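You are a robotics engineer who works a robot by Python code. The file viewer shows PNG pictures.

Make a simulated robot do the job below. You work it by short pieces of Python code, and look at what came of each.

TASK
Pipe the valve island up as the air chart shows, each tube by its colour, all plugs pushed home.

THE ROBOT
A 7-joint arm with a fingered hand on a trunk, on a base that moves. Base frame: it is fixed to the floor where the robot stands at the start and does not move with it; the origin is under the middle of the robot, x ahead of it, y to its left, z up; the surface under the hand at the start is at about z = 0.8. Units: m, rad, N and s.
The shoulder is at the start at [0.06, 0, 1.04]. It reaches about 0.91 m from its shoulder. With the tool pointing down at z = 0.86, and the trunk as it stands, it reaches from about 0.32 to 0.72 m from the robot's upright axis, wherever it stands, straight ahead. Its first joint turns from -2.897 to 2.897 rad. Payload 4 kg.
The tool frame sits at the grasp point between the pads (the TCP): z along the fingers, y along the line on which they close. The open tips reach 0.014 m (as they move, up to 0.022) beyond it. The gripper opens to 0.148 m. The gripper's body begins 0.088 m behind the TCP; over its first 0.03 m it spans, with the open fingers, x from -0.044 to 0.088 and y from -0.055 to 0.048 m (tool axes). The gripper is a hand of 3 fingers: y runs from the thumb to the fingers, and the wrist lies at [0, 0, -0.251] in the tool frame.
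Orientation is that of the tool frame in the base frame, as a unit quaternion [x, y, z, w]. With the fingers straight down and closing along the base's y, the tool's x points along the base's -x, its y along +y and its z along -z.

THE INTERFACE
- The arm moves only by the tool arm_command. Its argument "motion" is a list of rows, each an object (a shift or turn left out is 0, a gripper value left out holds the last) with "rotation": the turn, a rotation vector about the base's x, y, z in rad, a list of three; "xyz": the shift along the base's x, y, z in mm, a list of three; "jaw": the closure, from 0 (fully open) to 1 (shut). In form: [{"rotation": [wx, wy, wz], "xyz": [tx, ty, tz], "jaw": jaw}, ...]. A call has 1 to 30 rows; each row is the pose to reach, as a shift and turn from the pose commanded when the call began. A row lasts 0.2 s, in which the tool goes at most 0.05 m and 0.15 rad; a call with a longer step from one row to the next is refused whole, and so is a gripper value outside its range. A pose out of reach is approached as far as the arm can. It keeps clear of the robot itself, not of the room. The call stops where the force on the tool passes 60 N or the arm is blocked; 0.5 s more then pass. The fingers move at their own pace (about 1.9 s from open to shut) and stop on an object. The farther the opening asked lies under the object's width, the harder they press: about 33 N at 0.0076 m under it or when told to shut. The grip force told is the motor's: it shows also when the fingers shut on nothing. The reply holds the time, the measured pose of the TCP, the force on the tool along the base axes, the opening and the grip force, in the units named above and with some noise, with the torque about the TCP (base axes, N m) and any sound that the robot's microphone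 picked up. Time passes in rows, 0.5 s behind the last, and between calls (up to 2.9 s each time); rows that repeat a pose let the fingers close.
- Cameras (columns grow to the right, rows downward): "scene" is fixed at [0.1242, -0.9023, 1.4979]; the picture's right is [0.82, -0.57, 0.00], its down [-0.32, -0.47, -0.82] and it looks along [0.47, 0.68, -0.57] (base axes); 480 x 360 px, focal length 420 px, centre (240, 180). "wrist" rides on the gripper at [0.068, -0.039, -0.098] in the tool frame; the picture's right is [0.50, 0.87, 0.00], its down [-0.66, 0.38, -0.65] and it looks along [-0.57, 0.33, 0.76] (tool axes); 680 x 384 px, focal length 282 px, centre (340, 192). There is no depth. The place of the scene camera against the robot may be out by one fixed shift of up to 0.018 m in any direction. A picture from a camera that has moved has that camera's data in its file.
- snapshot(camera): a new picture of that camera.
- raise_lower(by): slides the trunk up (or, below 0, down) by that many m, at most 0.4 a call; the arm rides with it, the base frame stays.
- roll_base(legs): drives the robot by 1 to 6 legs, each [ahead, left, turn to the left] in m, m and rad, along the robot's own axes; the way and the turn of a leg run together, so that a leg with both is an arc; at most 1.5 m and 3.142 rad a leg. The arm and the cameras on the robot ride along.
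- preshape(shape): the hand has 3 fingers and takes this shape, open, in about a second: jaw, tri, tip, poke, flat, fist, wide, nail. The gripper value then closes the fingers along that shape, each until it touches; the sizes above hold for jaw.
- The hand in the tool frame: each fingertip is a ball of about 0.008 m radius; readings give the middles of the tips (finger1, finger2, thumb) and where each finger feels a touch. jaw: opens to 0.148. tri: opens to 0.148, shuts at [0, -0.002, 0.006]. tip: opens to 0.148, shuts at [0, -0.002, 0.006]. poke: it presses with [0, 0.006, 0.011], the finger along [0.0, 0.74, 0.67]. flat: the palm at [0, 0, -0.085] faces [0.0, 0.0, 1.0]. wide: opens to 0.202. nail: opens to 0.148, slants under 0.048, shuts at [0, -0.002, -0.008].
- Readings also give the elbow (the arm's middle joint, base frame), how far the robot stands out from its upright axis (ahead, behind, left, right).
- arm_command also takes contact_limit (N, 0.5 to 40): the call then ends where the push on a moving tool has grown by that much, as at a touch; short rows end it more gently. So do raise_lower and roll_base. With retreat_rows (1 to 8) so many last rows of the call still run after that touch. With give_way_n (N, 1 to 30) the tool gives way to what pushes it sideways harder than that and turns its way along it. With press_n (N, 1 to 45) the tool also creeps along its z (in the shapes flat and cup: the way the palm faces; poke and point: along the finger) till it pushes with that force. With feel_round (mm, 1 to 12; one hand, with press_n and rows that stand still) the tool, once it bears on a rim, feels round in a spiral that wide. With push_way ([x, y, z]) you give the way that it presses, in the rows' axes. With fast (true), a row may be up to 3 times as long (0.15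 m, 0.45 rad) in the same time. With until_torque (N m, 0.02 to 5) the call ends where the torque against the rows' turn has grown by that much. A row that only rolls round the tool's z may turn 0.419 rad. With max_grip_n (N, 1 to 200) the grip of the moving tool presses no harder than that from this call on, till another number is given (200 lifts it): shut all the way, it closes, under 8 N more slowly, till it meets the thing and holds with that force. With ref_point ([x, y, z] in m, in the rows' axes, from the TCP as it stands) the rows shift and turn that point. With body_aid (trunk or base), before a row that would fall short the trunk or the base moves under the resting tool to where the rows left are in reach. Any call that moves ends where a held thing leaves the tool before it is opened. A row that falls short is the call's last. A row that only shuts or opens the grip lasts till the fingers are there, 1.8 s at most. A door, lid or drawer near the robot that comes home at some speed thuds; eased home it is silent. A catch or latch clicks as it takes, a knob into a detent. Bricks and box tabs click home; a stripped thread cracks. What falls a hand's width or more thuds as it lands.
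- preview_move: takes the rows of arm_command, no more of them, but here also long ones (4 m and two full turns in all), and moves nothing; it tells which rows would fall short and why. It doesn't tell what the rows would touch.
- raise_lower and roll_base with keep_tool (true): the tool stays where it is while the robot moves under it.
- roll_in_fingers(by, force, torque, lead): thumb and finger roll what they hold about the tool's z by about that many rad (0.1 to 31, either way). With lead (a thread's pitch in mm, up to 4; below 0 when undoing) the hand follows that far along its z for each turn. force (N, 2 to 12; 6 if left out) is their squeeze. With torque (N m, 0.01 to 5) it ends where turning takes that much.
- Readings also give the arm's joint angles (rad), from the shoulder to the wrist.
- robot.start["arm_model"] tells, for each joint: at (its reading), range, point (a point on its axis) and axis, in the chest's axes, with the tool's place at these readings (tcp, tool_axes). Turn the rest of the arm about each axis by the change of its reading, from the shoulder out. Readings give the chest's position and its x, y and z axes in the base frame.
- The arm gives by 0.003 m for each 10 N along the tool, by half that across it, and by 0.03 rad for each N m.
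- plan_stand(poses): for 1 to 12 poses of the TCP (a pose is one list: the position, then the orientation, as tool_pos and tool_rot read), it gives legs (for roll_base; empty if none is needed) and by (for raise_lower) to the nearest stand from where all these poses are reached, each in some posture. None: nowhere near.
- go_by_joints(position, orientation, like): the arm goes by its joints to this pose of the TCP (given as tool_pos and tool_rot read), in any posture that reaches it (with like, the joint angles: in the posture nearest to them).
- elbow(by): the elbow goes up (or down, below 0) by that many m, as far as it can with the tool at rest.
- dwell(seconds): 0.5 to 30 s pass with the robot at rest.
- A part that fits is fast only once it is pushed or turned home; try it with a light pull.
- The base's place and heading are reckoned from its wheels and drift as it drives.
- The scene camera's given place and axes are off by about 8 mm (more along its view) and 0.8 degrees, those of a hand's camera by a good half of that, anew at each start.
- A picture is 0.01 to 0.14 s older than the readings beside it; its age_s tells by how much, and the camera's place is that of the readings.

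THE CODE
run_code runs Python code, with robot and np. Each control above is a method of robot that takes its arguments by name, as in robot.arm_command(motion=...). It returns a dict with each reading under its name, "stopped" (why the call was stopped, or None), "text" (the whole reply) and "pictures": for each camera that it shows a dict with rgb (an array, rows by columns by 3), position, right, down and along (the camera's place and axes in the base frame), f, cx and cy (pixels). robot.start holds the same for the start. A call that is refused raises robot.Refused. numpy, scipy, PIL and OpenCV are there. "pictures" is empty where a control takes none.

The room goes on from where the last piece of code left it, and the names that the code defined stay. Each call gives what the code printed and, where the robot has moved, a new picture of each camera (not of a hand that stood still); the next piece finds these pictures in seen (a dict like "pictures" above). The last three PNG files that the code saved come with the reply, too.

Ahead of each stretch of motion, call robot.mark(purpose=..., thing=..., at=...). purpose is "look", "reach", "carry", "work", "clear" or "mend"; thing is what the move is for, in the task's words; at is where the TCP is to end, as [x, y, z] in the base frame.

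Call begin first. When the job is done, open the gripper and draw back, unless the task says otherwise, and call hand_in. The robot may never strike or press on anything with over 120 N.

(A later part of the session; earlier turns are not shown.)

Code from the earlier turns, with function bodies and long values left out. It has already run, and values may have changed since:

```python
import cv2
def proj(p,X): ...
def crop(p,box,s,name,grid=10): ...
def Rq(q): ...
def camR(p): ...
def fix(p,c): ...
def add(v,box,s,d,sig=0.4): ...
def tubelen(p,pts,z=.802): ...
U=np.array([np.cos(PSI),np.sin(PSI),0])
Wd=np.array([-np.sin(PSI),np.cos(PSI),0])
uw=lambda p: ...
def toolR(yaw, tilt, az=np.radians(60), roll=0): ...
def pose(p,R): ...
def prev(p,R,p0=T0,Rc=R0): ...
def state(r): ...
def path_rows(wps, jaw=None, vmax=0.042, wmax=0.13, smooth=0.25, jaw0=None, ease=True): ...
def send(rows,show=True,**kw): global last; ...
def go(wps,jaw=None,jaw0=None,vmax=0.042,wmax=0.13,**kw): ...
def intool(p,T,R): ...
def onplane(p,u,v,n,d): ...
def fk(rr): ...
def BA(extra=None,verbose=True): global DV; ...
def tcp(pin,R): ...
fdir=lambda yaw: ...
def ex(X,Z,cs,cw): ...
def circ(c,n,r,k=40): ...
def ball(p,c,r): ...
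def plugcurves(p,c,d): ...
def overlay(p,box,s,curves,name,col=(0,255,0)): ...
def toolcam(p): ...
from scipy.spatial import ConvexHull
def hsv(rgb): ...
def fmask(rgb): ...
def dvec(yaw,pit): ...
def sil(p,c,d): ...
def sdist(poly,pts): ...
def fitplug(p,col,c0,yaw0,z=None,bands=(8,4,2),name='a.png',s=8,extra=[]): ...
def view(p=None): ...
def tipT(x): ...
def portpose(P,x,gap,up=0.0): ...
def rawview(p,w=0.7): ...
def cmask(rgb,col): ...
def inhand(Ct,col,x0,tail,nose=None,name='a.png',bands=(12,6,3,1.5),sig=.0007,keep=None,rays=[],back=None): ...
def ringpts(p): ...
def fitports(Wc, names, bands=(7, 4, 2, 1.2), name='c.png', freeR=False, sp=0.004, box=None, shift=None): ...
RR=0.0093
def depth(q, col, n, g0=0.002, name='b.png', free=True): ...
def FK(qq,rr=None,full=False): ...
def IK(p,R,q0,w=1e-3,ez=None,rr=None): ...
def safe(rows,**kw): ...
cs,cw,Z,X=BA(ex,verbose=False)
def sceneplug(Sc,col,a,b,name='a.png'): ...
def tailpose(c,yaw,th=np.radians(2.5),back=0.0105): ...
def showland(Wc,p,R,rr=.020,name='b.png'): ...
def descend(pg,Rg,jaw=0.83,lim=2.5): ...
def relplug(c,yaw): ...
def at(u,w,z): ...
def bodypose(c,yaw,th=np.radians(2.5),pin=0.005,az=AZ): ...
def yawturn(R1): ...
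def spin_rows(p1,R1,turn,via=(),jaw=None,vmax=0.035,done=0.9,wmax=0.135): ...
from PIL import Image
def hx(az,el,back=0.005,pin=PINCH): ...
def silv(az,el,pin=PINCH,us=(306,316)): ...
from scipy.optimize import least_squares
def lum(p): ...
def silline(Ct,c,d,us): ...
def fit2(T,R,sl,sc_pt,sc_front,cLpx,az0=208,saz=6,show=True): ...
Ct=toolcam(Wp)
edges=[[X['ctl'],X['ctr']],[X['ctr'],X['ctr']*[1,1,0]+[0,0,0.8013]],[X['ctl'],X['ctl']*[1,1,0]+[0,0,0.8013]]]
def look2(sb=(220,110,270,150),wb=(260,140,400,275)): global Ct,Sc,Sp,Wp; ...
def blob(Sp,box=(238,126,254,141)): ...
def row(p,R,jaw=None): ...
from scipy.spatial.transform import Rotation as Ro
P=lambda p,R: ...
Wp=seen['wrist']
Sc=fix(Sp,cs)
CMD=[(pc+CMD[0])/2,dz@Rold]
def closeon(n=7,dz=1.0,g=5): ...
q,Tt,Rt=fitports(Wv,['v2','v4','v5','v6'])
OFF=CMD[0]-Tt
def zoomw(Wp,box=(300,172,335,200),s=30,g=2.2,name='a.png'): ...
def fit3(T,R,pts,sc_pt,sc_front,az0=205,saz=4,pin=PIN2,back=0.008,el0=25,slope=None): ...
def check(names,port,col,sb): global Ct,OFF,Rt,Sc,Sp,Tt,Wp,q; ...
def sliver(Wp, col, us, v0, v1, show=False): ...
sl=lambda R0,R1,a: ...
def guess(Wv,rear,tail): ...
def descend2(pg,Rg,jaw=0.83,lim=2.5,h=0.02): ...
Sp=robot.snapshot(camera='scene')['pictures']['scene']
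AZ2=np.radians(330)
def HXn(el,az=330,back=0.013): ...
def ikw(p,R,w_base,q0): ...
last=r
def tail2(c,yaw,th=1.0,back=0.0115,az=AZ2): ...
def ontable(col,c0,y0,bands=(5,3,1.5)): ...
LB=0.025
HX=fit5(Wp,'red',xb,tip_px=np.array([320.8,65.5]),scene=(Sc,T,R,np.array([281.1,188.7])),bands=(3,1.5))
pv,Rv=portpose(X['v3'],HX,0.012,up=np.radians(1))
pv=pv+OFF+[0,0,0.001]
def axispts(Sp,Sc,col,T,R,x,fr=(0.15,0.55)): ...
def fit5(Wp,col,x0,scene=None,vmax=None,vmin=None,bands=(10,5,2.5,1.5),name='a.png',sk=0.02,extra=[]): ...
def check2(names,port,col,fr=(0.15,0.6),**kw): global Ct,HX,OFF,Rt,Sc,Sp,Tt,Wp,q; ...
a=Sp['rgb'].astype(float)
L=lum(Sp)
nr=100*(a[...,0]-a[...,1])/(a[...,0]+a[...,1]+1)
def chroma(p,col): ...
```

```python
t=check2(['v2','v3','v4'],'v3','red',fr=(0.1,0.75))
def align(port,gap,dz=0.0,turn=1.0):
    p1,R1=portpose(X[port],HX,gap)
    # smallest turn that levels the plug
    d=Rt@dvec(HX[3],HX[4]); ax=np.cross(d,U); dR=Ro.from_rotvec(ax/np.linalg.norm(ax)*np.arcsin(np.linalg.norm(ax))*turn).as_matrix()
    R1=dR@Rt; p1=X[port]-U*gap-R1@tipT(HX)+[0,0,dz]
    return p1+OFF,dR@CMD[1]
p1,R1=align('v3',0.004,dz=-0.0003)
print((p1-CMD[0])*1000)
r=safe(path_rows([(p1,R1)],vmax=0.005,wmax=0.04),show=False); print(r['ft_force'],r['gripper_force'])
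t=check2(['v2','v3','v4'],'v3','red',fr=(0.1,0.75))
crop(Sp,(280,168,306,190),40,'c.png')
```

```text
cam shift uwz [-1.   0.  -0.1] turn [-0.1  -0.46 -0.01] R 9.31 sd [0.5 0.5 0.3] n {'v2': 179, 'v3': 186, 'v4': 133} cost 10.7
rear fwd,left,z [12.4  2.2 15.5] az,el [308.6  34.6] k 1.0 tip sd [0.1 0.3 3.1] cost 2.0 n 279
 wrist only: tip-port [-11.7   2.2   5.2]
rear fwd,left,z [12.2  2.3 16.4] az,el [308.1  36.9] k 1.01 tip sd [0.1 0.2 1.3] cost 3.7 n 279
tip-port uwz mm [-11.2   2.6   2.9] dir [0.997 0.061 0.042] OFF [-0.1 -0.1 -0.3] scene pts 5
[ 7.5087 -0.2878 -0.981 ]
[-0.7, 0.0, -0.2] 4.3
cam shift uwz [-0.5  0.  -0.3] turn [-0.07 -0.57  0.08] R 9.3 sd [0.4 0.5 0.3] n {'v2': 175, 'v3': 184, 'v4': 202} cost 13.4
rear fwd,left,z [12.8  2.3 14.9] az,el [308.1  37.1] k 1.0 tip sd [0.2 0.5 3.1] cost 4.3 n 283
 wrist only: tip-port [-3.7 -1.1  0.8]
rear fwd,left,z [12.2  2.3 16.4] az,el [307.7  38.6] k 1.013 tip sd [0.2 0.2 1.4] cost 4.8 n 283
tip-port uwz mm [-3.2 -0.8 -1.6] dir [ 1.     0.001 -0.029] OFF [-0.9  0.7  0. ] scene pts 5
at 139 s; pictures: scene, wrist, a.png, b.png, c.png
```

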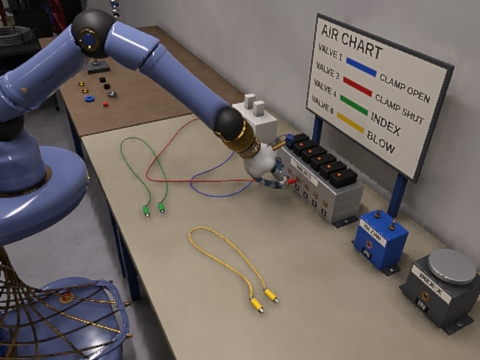

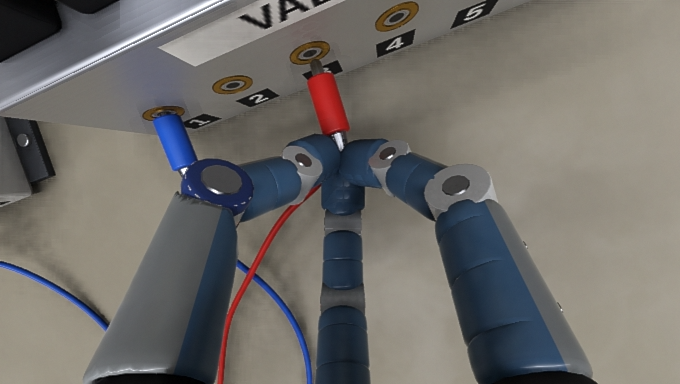

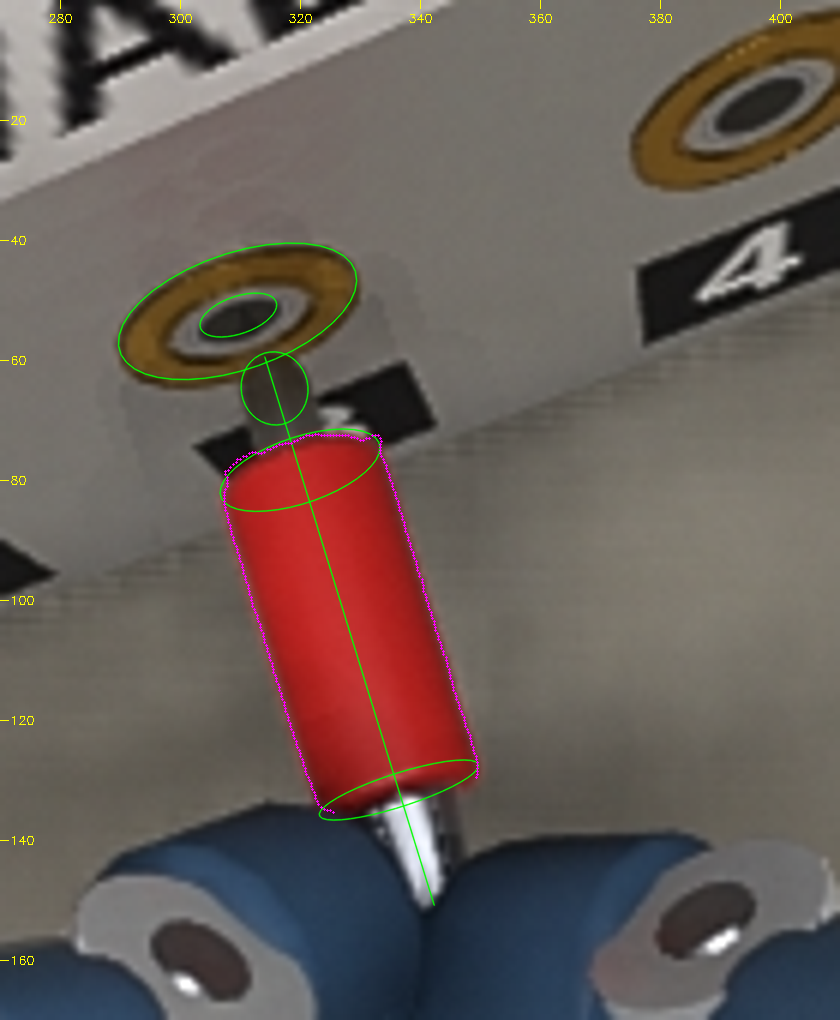

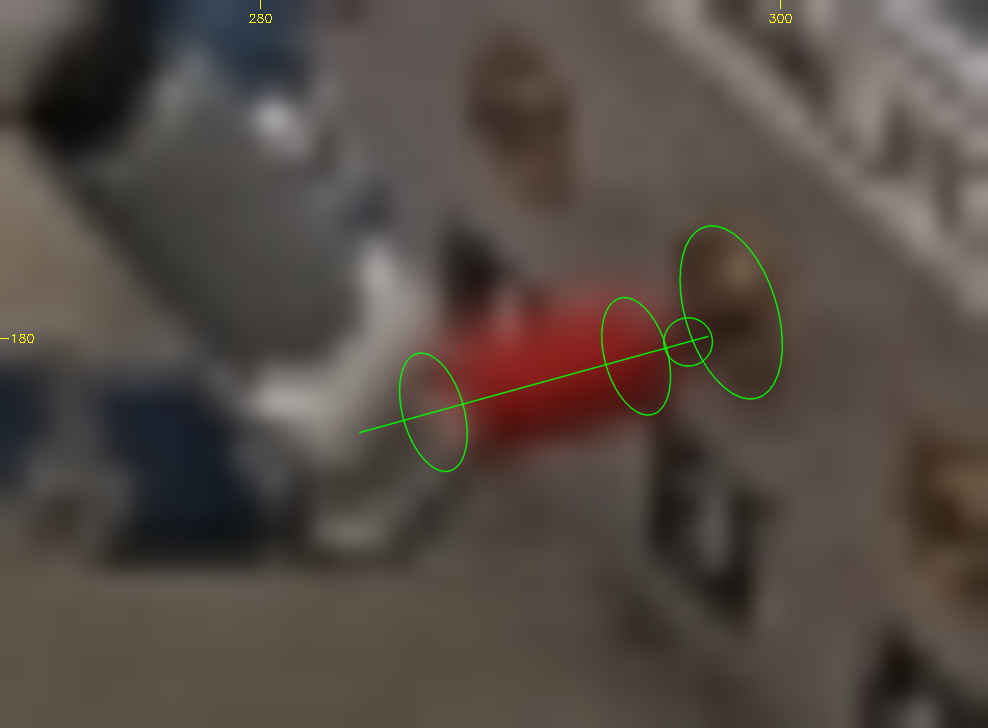

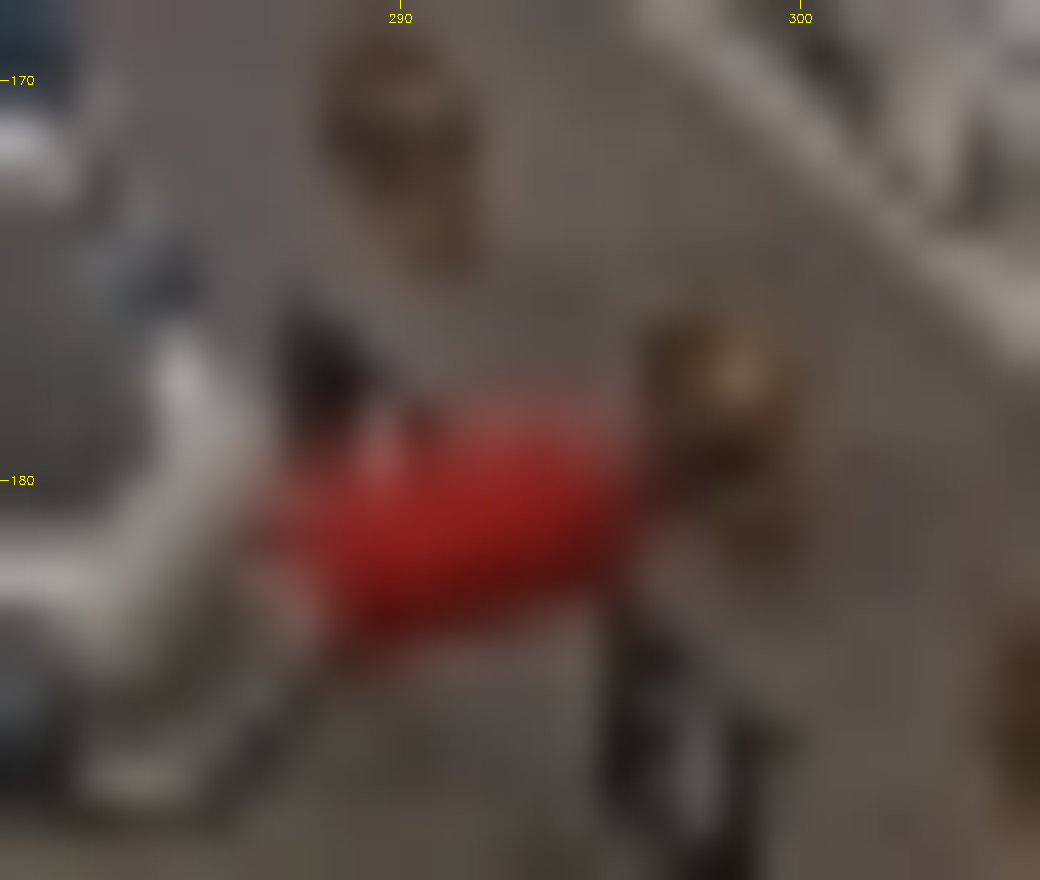

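```python
p0,R0=CMD
pa=p0+U*0.001+Wd*0.0008+[0,0,0.0011]; p1=pa+U*0.0075
robot.mark(purpose='work',thing='push red plug into valve 3',at=[float(v) for v in p1])
r=safe(path_rows([(pa,R0),(p1,R0)],vmax=0.002,ease=False),contact_limit=5)
t=check2(['v2','v4'],'v3','red',fr=(0.25,0.75))
crop(Wp,(270,20,380,170),7,'c.png')
```

```text
time: 141.1
tool_pos: [0.7425, -0.2289, 0.857]
tool_rot: [0.827, -0.466, 0.299, -0.094]
ft_force: [-2.5, 0.4, 0.0]
ft_torque: [0.0, -0.01, 0.04]
width: 0.0006
gripper_force: 5.2
fingertips: [[0.0051, 0.0059, 0.0053], [-0.0041, 0.0041, 0.0061], [-0.0006, -0.0086, 0.0054]]
touch: [-, -, [0.0031, -0.0035, 0.0086]]
joint angles: [0.513, 0.824, -0.054, 1.452, 0.864, 0.412, 1.201]
joints allow a turn about the tool's z of: [1.92, -5.585]
trunk travel left (down, up): [-0.474, 0.116]
stopped in row 5: the force on the tool changed by as much as was asked; the commanded pose now lies on the row's line, as far along as the tool got
err mm [0. 0. 0.] deg [0. 0. 0.]
cam shift uwz [-1.5 -1.3  0.6] turn [-0.06 -0.39  0.07] R 9.3 sd [0.4 0.6 0.3] n {'v2': 171, 'v4': 194} cost 7.3
rear fwd,left,z [10.   1.2 18.4] az,el [314.1  28.5] k 0.998 tip sd [0.2 0.2 3.3] cost 6.2 n 287
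 wrist only: tip-port [-0.2 -4.2  3. ]
rear fwd,left,z [10.5  1.3 17.9] az,el [312.1  41. ] k 1.015 tip sd [0.2 0.2 1.6] cost 4.9 n 272
tip-port uwz mm [ 0.3 -3.4 -3.8] dir [ 0.996 -0.059 -0.072] OFF [-0.3  2.  -0.6] scene pts 4
at 141 s; pictures: scene, wrist, a.png, b.png, c.png
```

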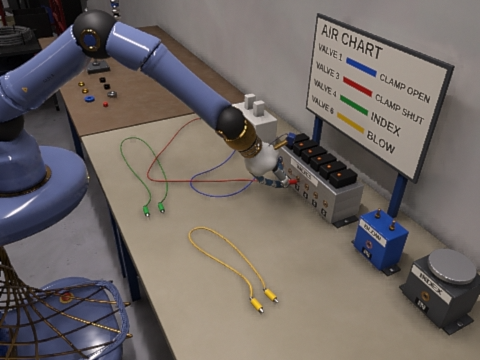

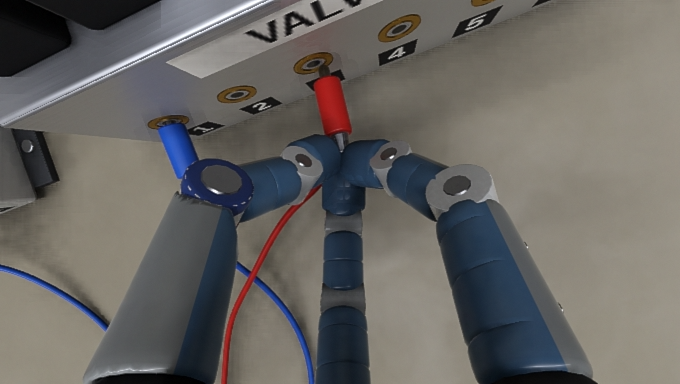

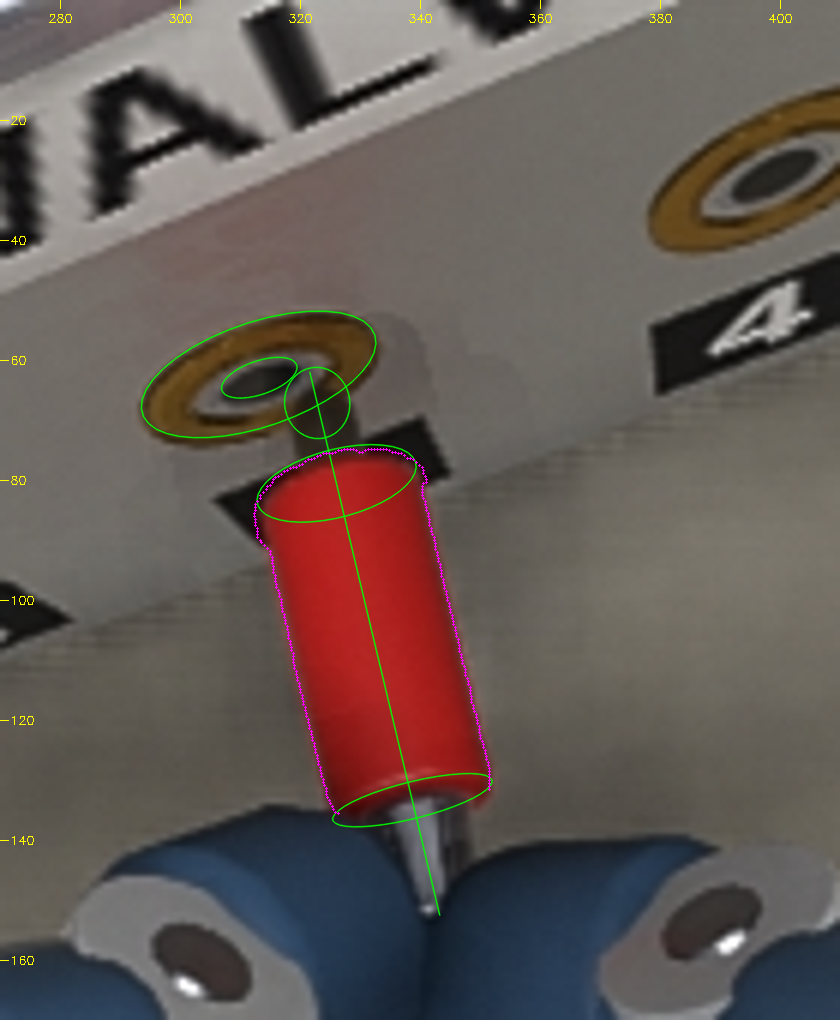

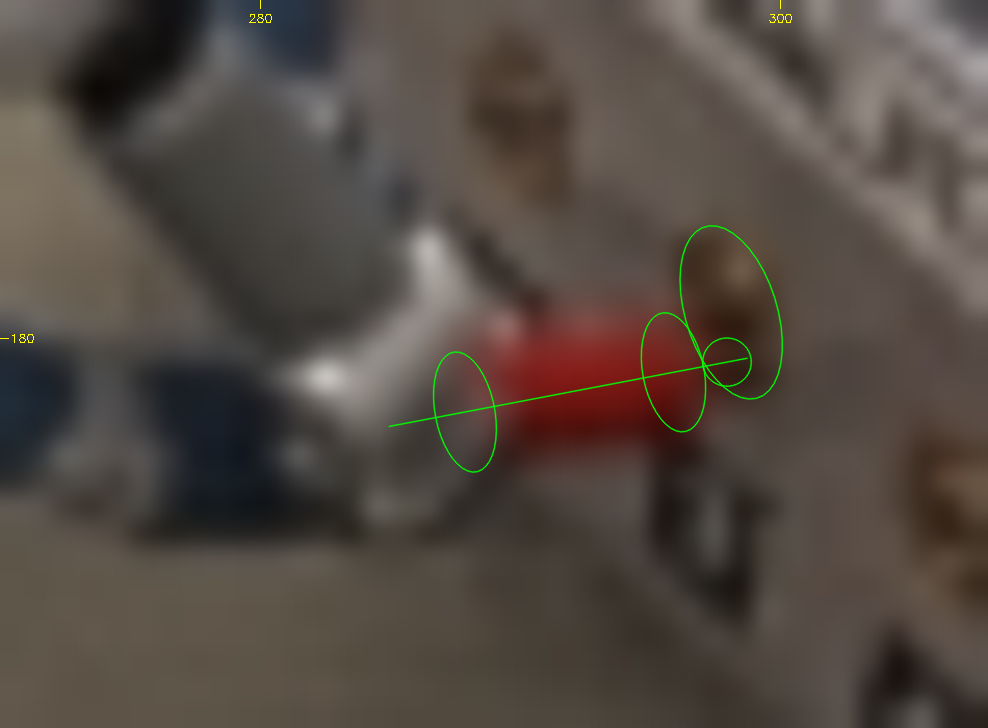

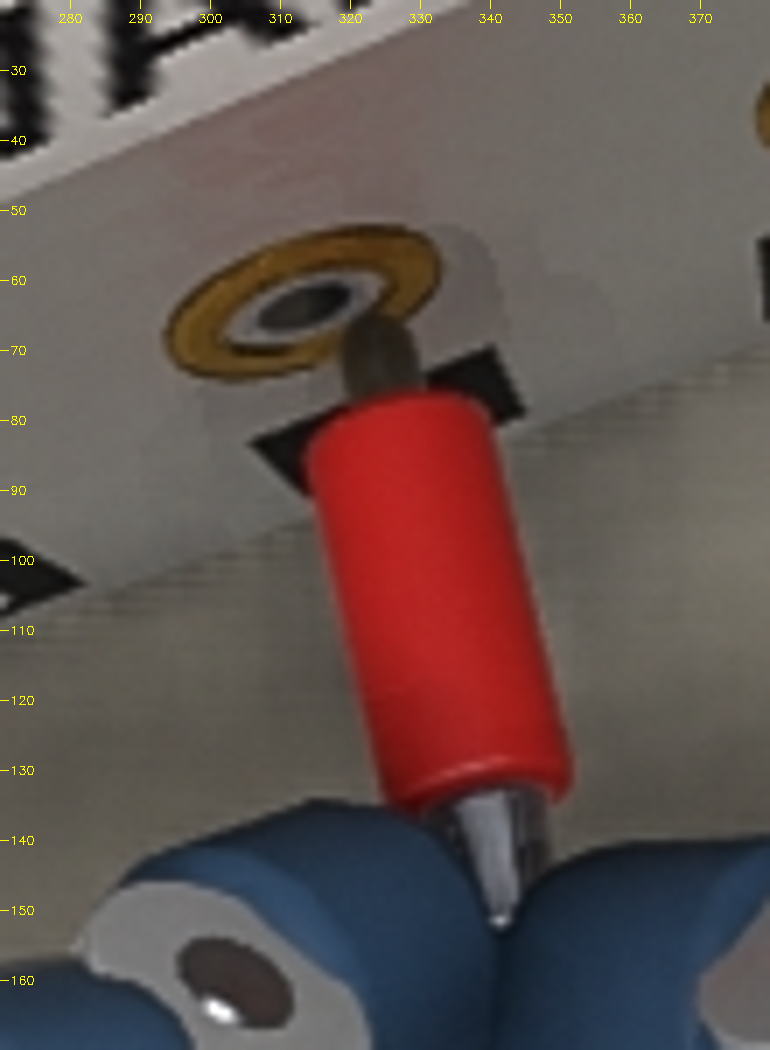

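```python
print('true hand travel',np.round(uw(Tt-(p0-at(-0.0009,0.0007,0)))*1000,1))
p0,R0=CMD
p1=p0-U*0.0035
robot.mark(purpose='mend',thing='red plug at valve 3',at=[float(v) for v in p1])
r=safe(path_rows([(p1,R0)],vmax=0.002,ease=False),show=False); print(r['ft_force'],r['gripper_force'],r['fingertips'])
t=check2(['v2','v3','v4'],'v3','red',fr=(0.2,0.75))
crop(Sp,(280,168,306,190),40,'c.png')
```

```text
true hand travel [ 4.2 -0.1  1.7]
[-0.7, 0.6, -0.7] 5.0 [[0.0051, 0.0059, 0.0053], [-0.0041, 0.0041, 0.0061], [-0.0006, -0.0086, 0.0054]]
cam shift uwz [-0.2  0.8 -0.7] turn [-0.12 -0.59  0.11] R 9.3 sd [0.4 0.5 0.3] n {'v2': 172, 'v3': 181, 'v4': 198} cost 12.7
rear fwd,left,z [11.   1.6 17.5] az,el [312.7  33.2] k 1.0 tip sd [0.2 0.3 3.2] cost 3.5 n 283
 wrist only: tip-port [-2.  -2.8  1.1]
rear fwd,left,z [10.8  1.7 18.3] az,el [311.8  38.4] k 1.014 tip sd [0.2 0.2 1.5] cost 4.1 n 279
tip-port uwz mm [-1.5 -2.3 -2.7] dir [ 0.998 -0.054 -0.022] OFF [-1.3  1.3  0.1] scene pts 5
at 142 s; pictures: scene, wrist, a.png, b.png, c.png
```

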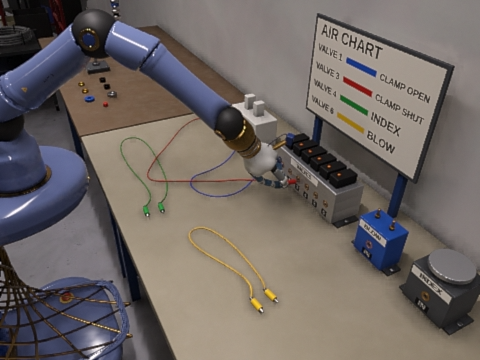

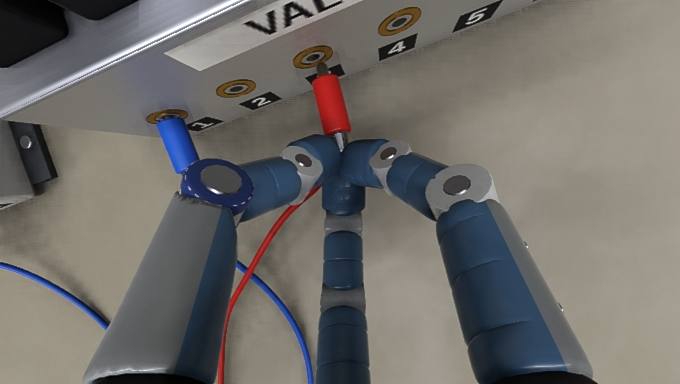

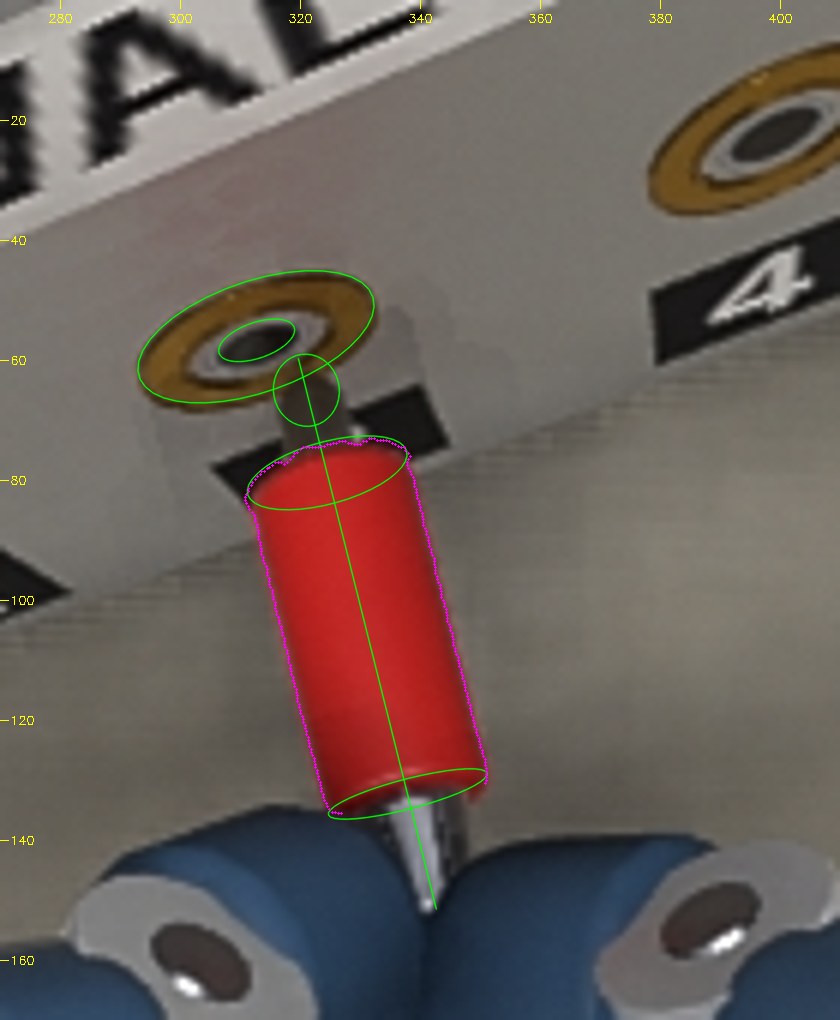

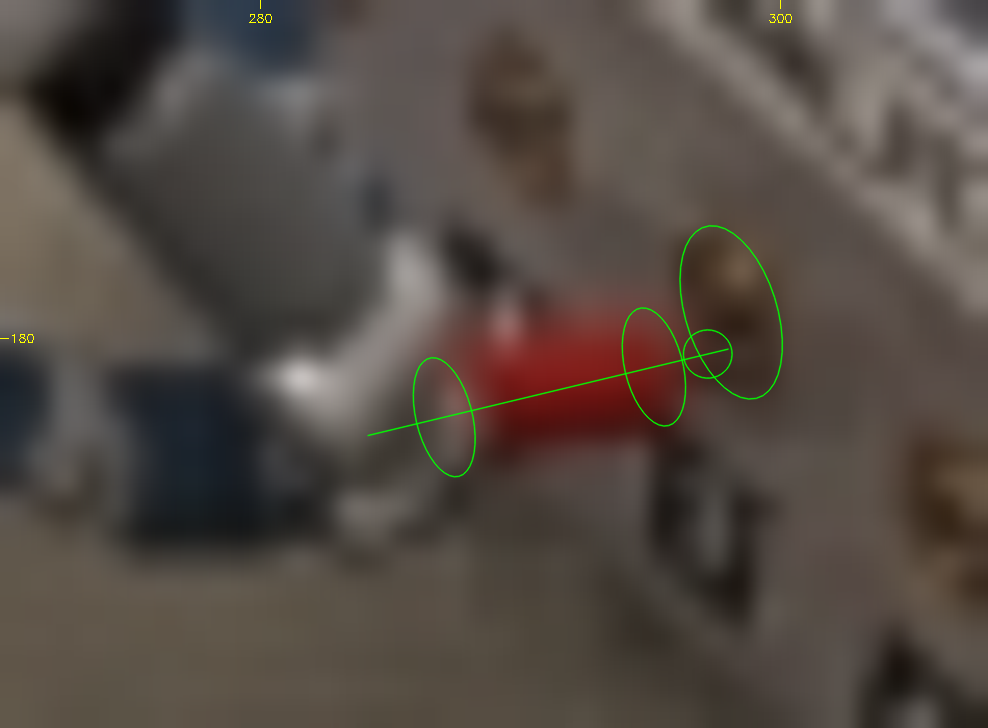

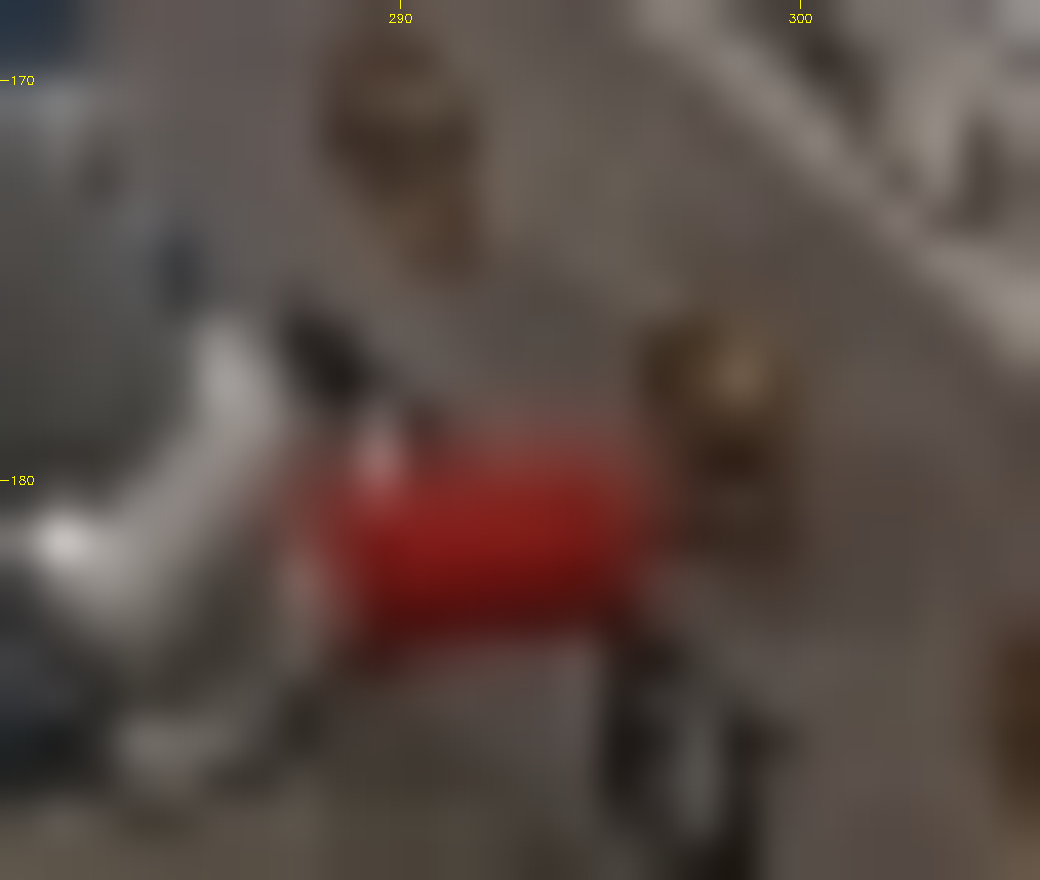

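```python
L=lum(Sp)
print(np.arange(286,301))
for v in range(176,188): print(v,np.round(L[v,286:301]).astype(int))
def lowedge(Sp,u,v):
    L=lum(Sp)[:,u]; j=int(v)-2+int(np.argmin(L[int(v)-2:int(v)+1])); fg=L[j]; bg=np.mean(L[j+3:j+5])
    fr=np.clip((bg-L[j:j+4])/(bg-fg),-0.2,1)
    return j+fr.sum(),bg-fg
def lowline(Sc,c,d,us):
    return silline(Sc,c,d,us)
c=Tt+Rt@HX[:3]; d=Rt@dvec(HX[3],HX[4])
us=np.arange(289,295)
pr=lowline(Sc,c,d,us+0.5)
print(np.round([lowedge(Sp,u,v) for u,v in zip(us,pr)],2).T, np.round(pr,2))
print(np.arange(273,286))
for v in range(160,172): print(v,np.round(L[v,273:286]).astype(int))
print(np.round(lowline(Sc,X['v1']-U*(0.002+LB/2),U,np.arange(274,282)+0.5),2))
```

```text
[286 287 288 289 290 291 292 293 294 295 296 297 298 299 300]
176 [101  44  48  87  91  84  78  78  76  76  58  59  81  79  77]
177 [133  62  31  63  84  87  82  80  78  76  48  64  92  71  79]
178 [138  88  60  91  60  77  86  82  81  77  57  52  58  61  78]
179 [115  82  75 116  65  69  79  76  73  73  61  43  36  53  72]
180 [93 77 70 84 67 65 65 62 59 64 58 49 53 52 70]
181 [73 82 65 55 58 58 57 55 52 52 49 45 47 50 67]
182 [70 99 70 47 46 44 43 41 39 46 63 66 59 59 67]
183 [69 90 67 38 35 38 39 38 41 34 55 70 70 68 72]
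184 [70 80 50 39 53 62 68 69 76 38 34 61 79 80 84]
185 [75 51 53 57 66 73 73 75 79 37 51 64 62 79 82]
186 [66 47 57 61 60 65 71 74 75 28 41 74 37 54 78]
187 [57 69 62 60 58 61 64 69 68 31 51 80 42 67 80]
[[185.1  184.04 183.73 183.68 183.91 183.91]
 [ 22.3   23.89  24.84  28.94  33.51  37.46]] [184.85 184.61 184.36 184.12 183.88 183.64]
[273 274 275 276 277 278 279 280 281 282 283 284 285]
160 [152 138 111  98  47  31  44  50  56  92  94  91  89]
161 [149 137 109  89  40  24  32  42  48  79  92  92  90]
162 [141 131 106  71  46  33  25  37  66  81  82  92  90]
163 [134 121  95  58  50  54  48  50  75 100  77  89  90]
164 [128 105  60  44  48  53  53  53  61  61  59  88  92]
165 [113  78  35  42  48  54  54  52  52  38  57  82  90]
166 [88 48 24 35 48 53 60 52 55 40 53 78 88]
167 [57 33 23 32 63 60 58 52 57 65 67 82 87]
168 [34 24 19 35 73 70 57 50 54 77 87 88 88]
169 [ 23  19  27  73 101  90  73  64  70  85  92  89  87]
170 [ 16  15  50 104  94  81  85 105 121 106  98  90  89]
171 [ 14  36  69  93  79  74  79  92 108  89  92  88  88]
[168.93 168.65 168.37 168.08 167.8  167.52 167.24 166.95]
at 142 s; pictures: none, as the robot has not moved
```

```python
def ringcen(Sp,Sc,n):
    p=proj(Sc,X[n]-U*0.0005); m=chroma(Sp,'yellow'); u0,v0=int(p[0]),int(p[1])
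    vs,us=np.mgrid[v0-6:v0+7,u0-5:u0+6]; w=m[vs,us]
    poly=proj(Sc,circ(X[n],U,RR+0.004)); poly=poly[ConvexHull(poly).vertices]
    ins=sdist(poly,np.c_[us.ravel()+0.5,vs.ravel()+0.5]).reshape(us.shape)<0
    bg=np.median(w[~ins]); w=np.clip(w-bg,0,None)*ins
    L=lum(Sp)[vs,us]
    return np.array([(w*(us+0.5)).sum(),(w*(vs+0.5)).sum()])/w.sum()-p
for n in ('v2','v4','v5','v6','blow','index','cL'): print(n,np.round(ringcen(Sp,Sc,n),2),np.round(proj(Sc,X[n]),2))
overlay(Sc,(298,178,332,210),30,[circ(X[n],U,RR) for n in ('v4','v5','v6')]+[circ(X[n],U,0.003) for n in ('v4','v5','v6')],'a.png')
overlay(Sc,(232,123,258,143),36,[circ(X['cR'],U,RR)]+plugcurves(Sc,X['cR']-U*(LB/2-0.001),U),'b.png')
overlay(Sc,(268,155,294,175),36,[circ(X['v1'],U,RR)]+plugcurves(Sc,X['v1']-U*(LB/2+0.002),U),'c.png')
```

```text
v2 [0.51 0.31] [289.94 171.54]
v4 [ 0.18 -0.03] [306.65 186.85]
v5 [0.12 0.01] [315.67 195.12]
v6 [0.37 0.17] [325.2  203.86]
blow [0.38 0.23] [368.82 244.25]
index [0.3  0.05] [425.41 295.95]
cL [0.57 0.45] [237.06 122.88]
at 142 s; pictures: a.png, b.png, c.png
```

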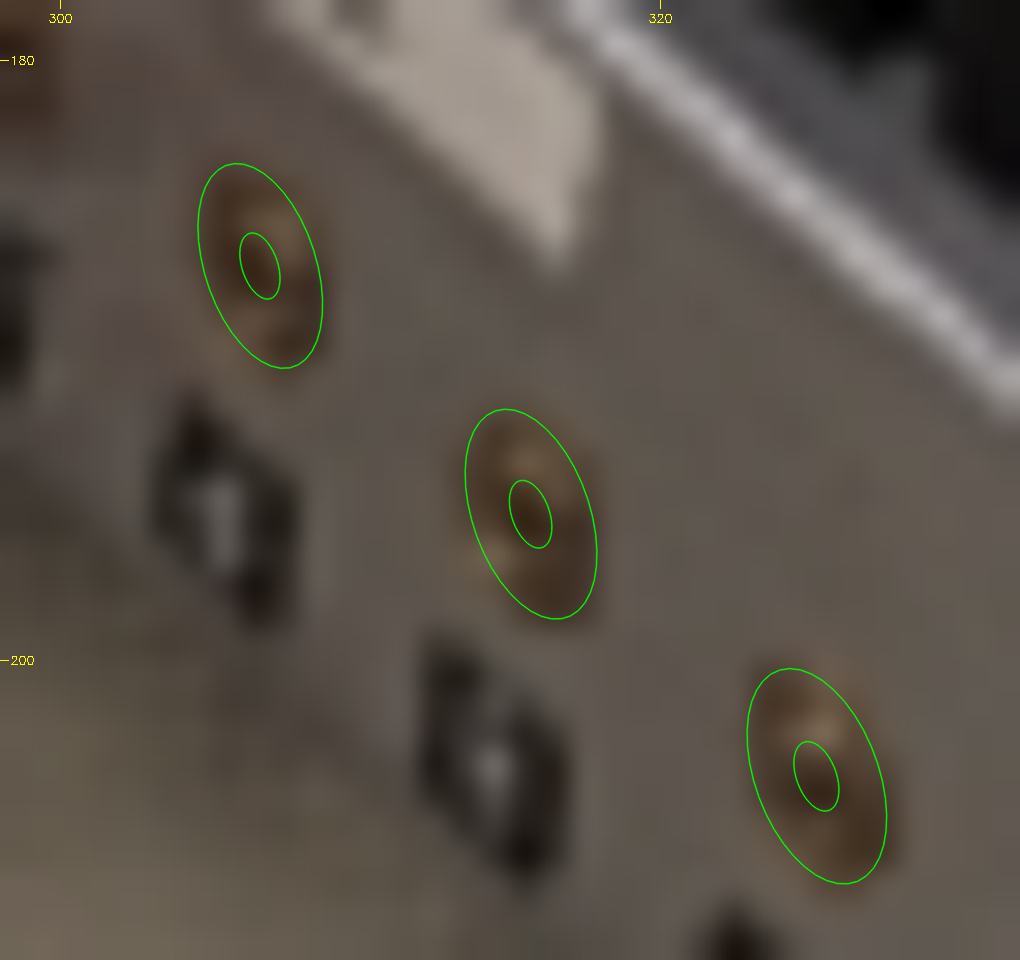

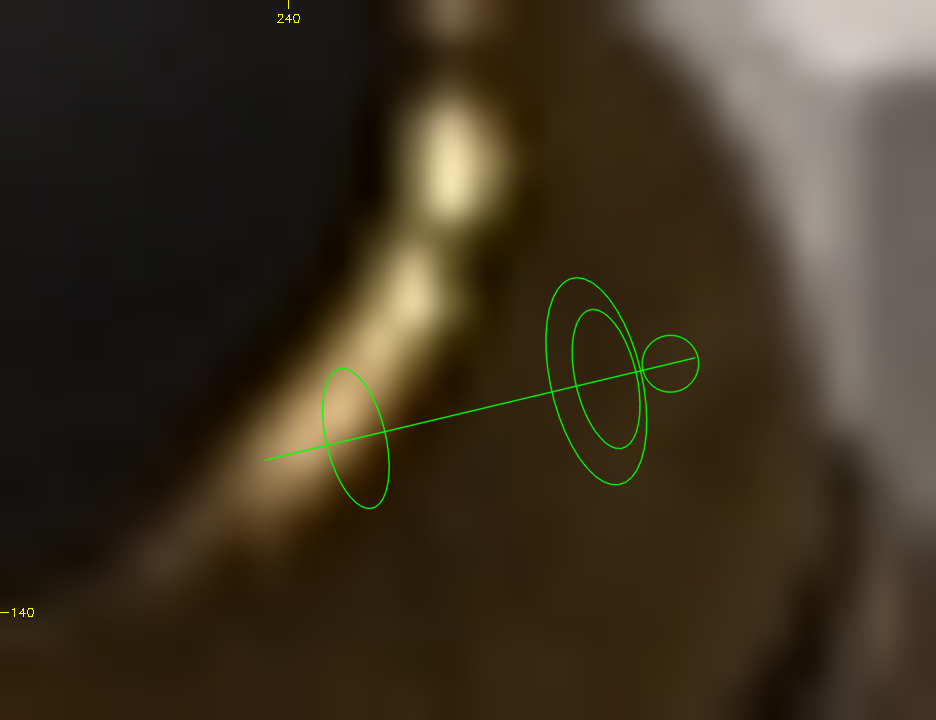

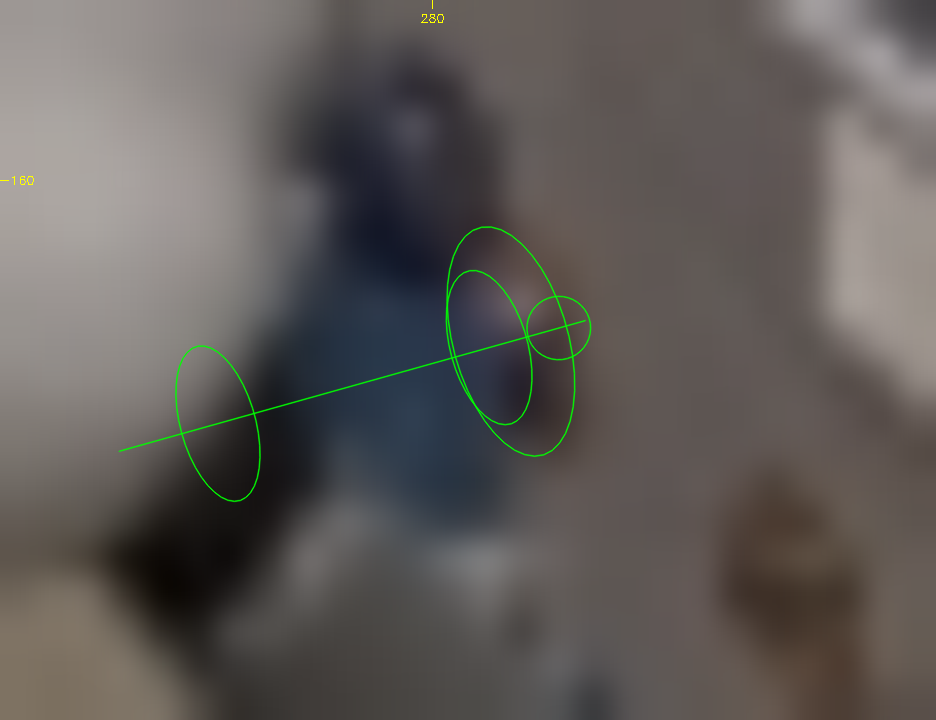

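```python
px=axispts(Sp,Sc,'red',Tt,Rt,HX,(0.2,0.75)); print(px)
pxs=np.vstack([px,[[297.5,181.25]]*5])-[0,0.17]
HX=fit5(Wp,'red',HX,scene=(Sc,Tt,Rt,pxs),bands=(2.5,1.5))
print(np.round(uw(Tt+Rt@tipT(HX)-X['v3'])*1000,1),uw(Rt@dvec(HX[3],HX[4])))
def align(port,gap,dz=0.0,dw=0.0,aim=(0,0)):
    d=Rt@dvec(HX[3],HX[4]); Ut=U+Wd*np.radians(aim[0])+np.array([0,0,np.radians(aim[1])]); Ut/=np.linalg.norm(Ut)
    ax=np.cross(d,Ut); dR=Ro.from_rotvec(ax/np.linalg.norm(ax)*np.arcsin(np.linalg.norm(ax))).as_matrix()
    R1=dR@Rt; p1=X[port]-U*gap-R1@tipT(HX)+[0,0,dz]+Wd*dw
    return p1+OFF,dR@CMD[1]
p1,R1=align('v3',0.003,dz=0.0006,dw=0.0004,aim=(1.5,3))
print((p1-CMD[0])*1000)
pm=(CMD[0]+p1)/2-U*0.001
r=safe(path_rows([(pm,sl(CMD[1],R1,0.5)),(p1,R1)],vmax=0.003,wmax=0.04),show=False); print(r['ft_force'],r['gripper_force'])
def servo(names,port):
    global q,Tt,Rt,OFF,Wp,Sp,Sc,Ct
    Wp=robot.snapshot(camera='wrist')['pictures']['wrist']; Sp=robot.snapshot(camera='scene')['pictures']['scene']; Sc=fix(Sp,cs); Ct=toolcam(Wp)
    W=view(Wp); W['position']=W['position']-OFF
    q,Tt,Rt=fitports(W,names); OFF=CMD[0]-Tt
    d=dvec(HX[3],HX[4]); t=Tt+Rt@tipT(HX)-X[port]
    print('tip-port uwz mm',np.round(uw(t)*1000,1),'dir',np.round(uw(Rt@d),3),'OFF',np.round(uw(OFF)*1000,1))
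    P=Rt.T@(X[port]-Tt); Ut=Rt.T@U
    overlay(Ct,(285,25,375,145),9,plugcurves(Ct,HX[:3],d)+[np.array([P,P-Ut*0.04])],'a.png')
    u=np.round(proj(Sc,X[port])).astype(int); sb=(u[0]-18,u[1]-10,u[0]+8,u[1]+12)
    overlay(Sc,sb,40,plugcurves(Sc,Tt+Rt@HX[:3],Rt@d)+[circ(X[port],U,RR)],'b.png'); crop(Sp,sb,40,'c.png')
    return uw(t)
t=servo(['v2','v3','v4'],'v3')
```

```text
[[289.5    182.2981]
 [290.5    182.0271]
 [291.5    181.9137]
 [292.5    181.909 ]
 [293.5    181.8011]]
rear fwd,left,z [11.9  1.8 17. ] az,el [310.6  44.2] k 1.014 tip sd [0.2 0.3 0.8] cost 4.6 n 278
[-1.7 -2.  -4.5] [ 0.9915 -0.0397 -0.1239]
[-2.5937 -0.8001 -4.425 ]
[-1.0, -0.8, -0.3] 5.3
cam shift uwz [-1.2 -0.2  0.2] turn [-0.08 -0.48  0.02] R 9.31 sd [0.4 0.5 0.3] n {'v2': 178, 'v3': 171, 'v4': 206} cost 11.7
tip-port uwz mm [-3.7  0.6  0.6] dir [0.999 0.027 0.046] OFF [-0.6  1.1 -0.2]
at 143 s; pictures: scene, wrist, a.png, b.png, c.png
```

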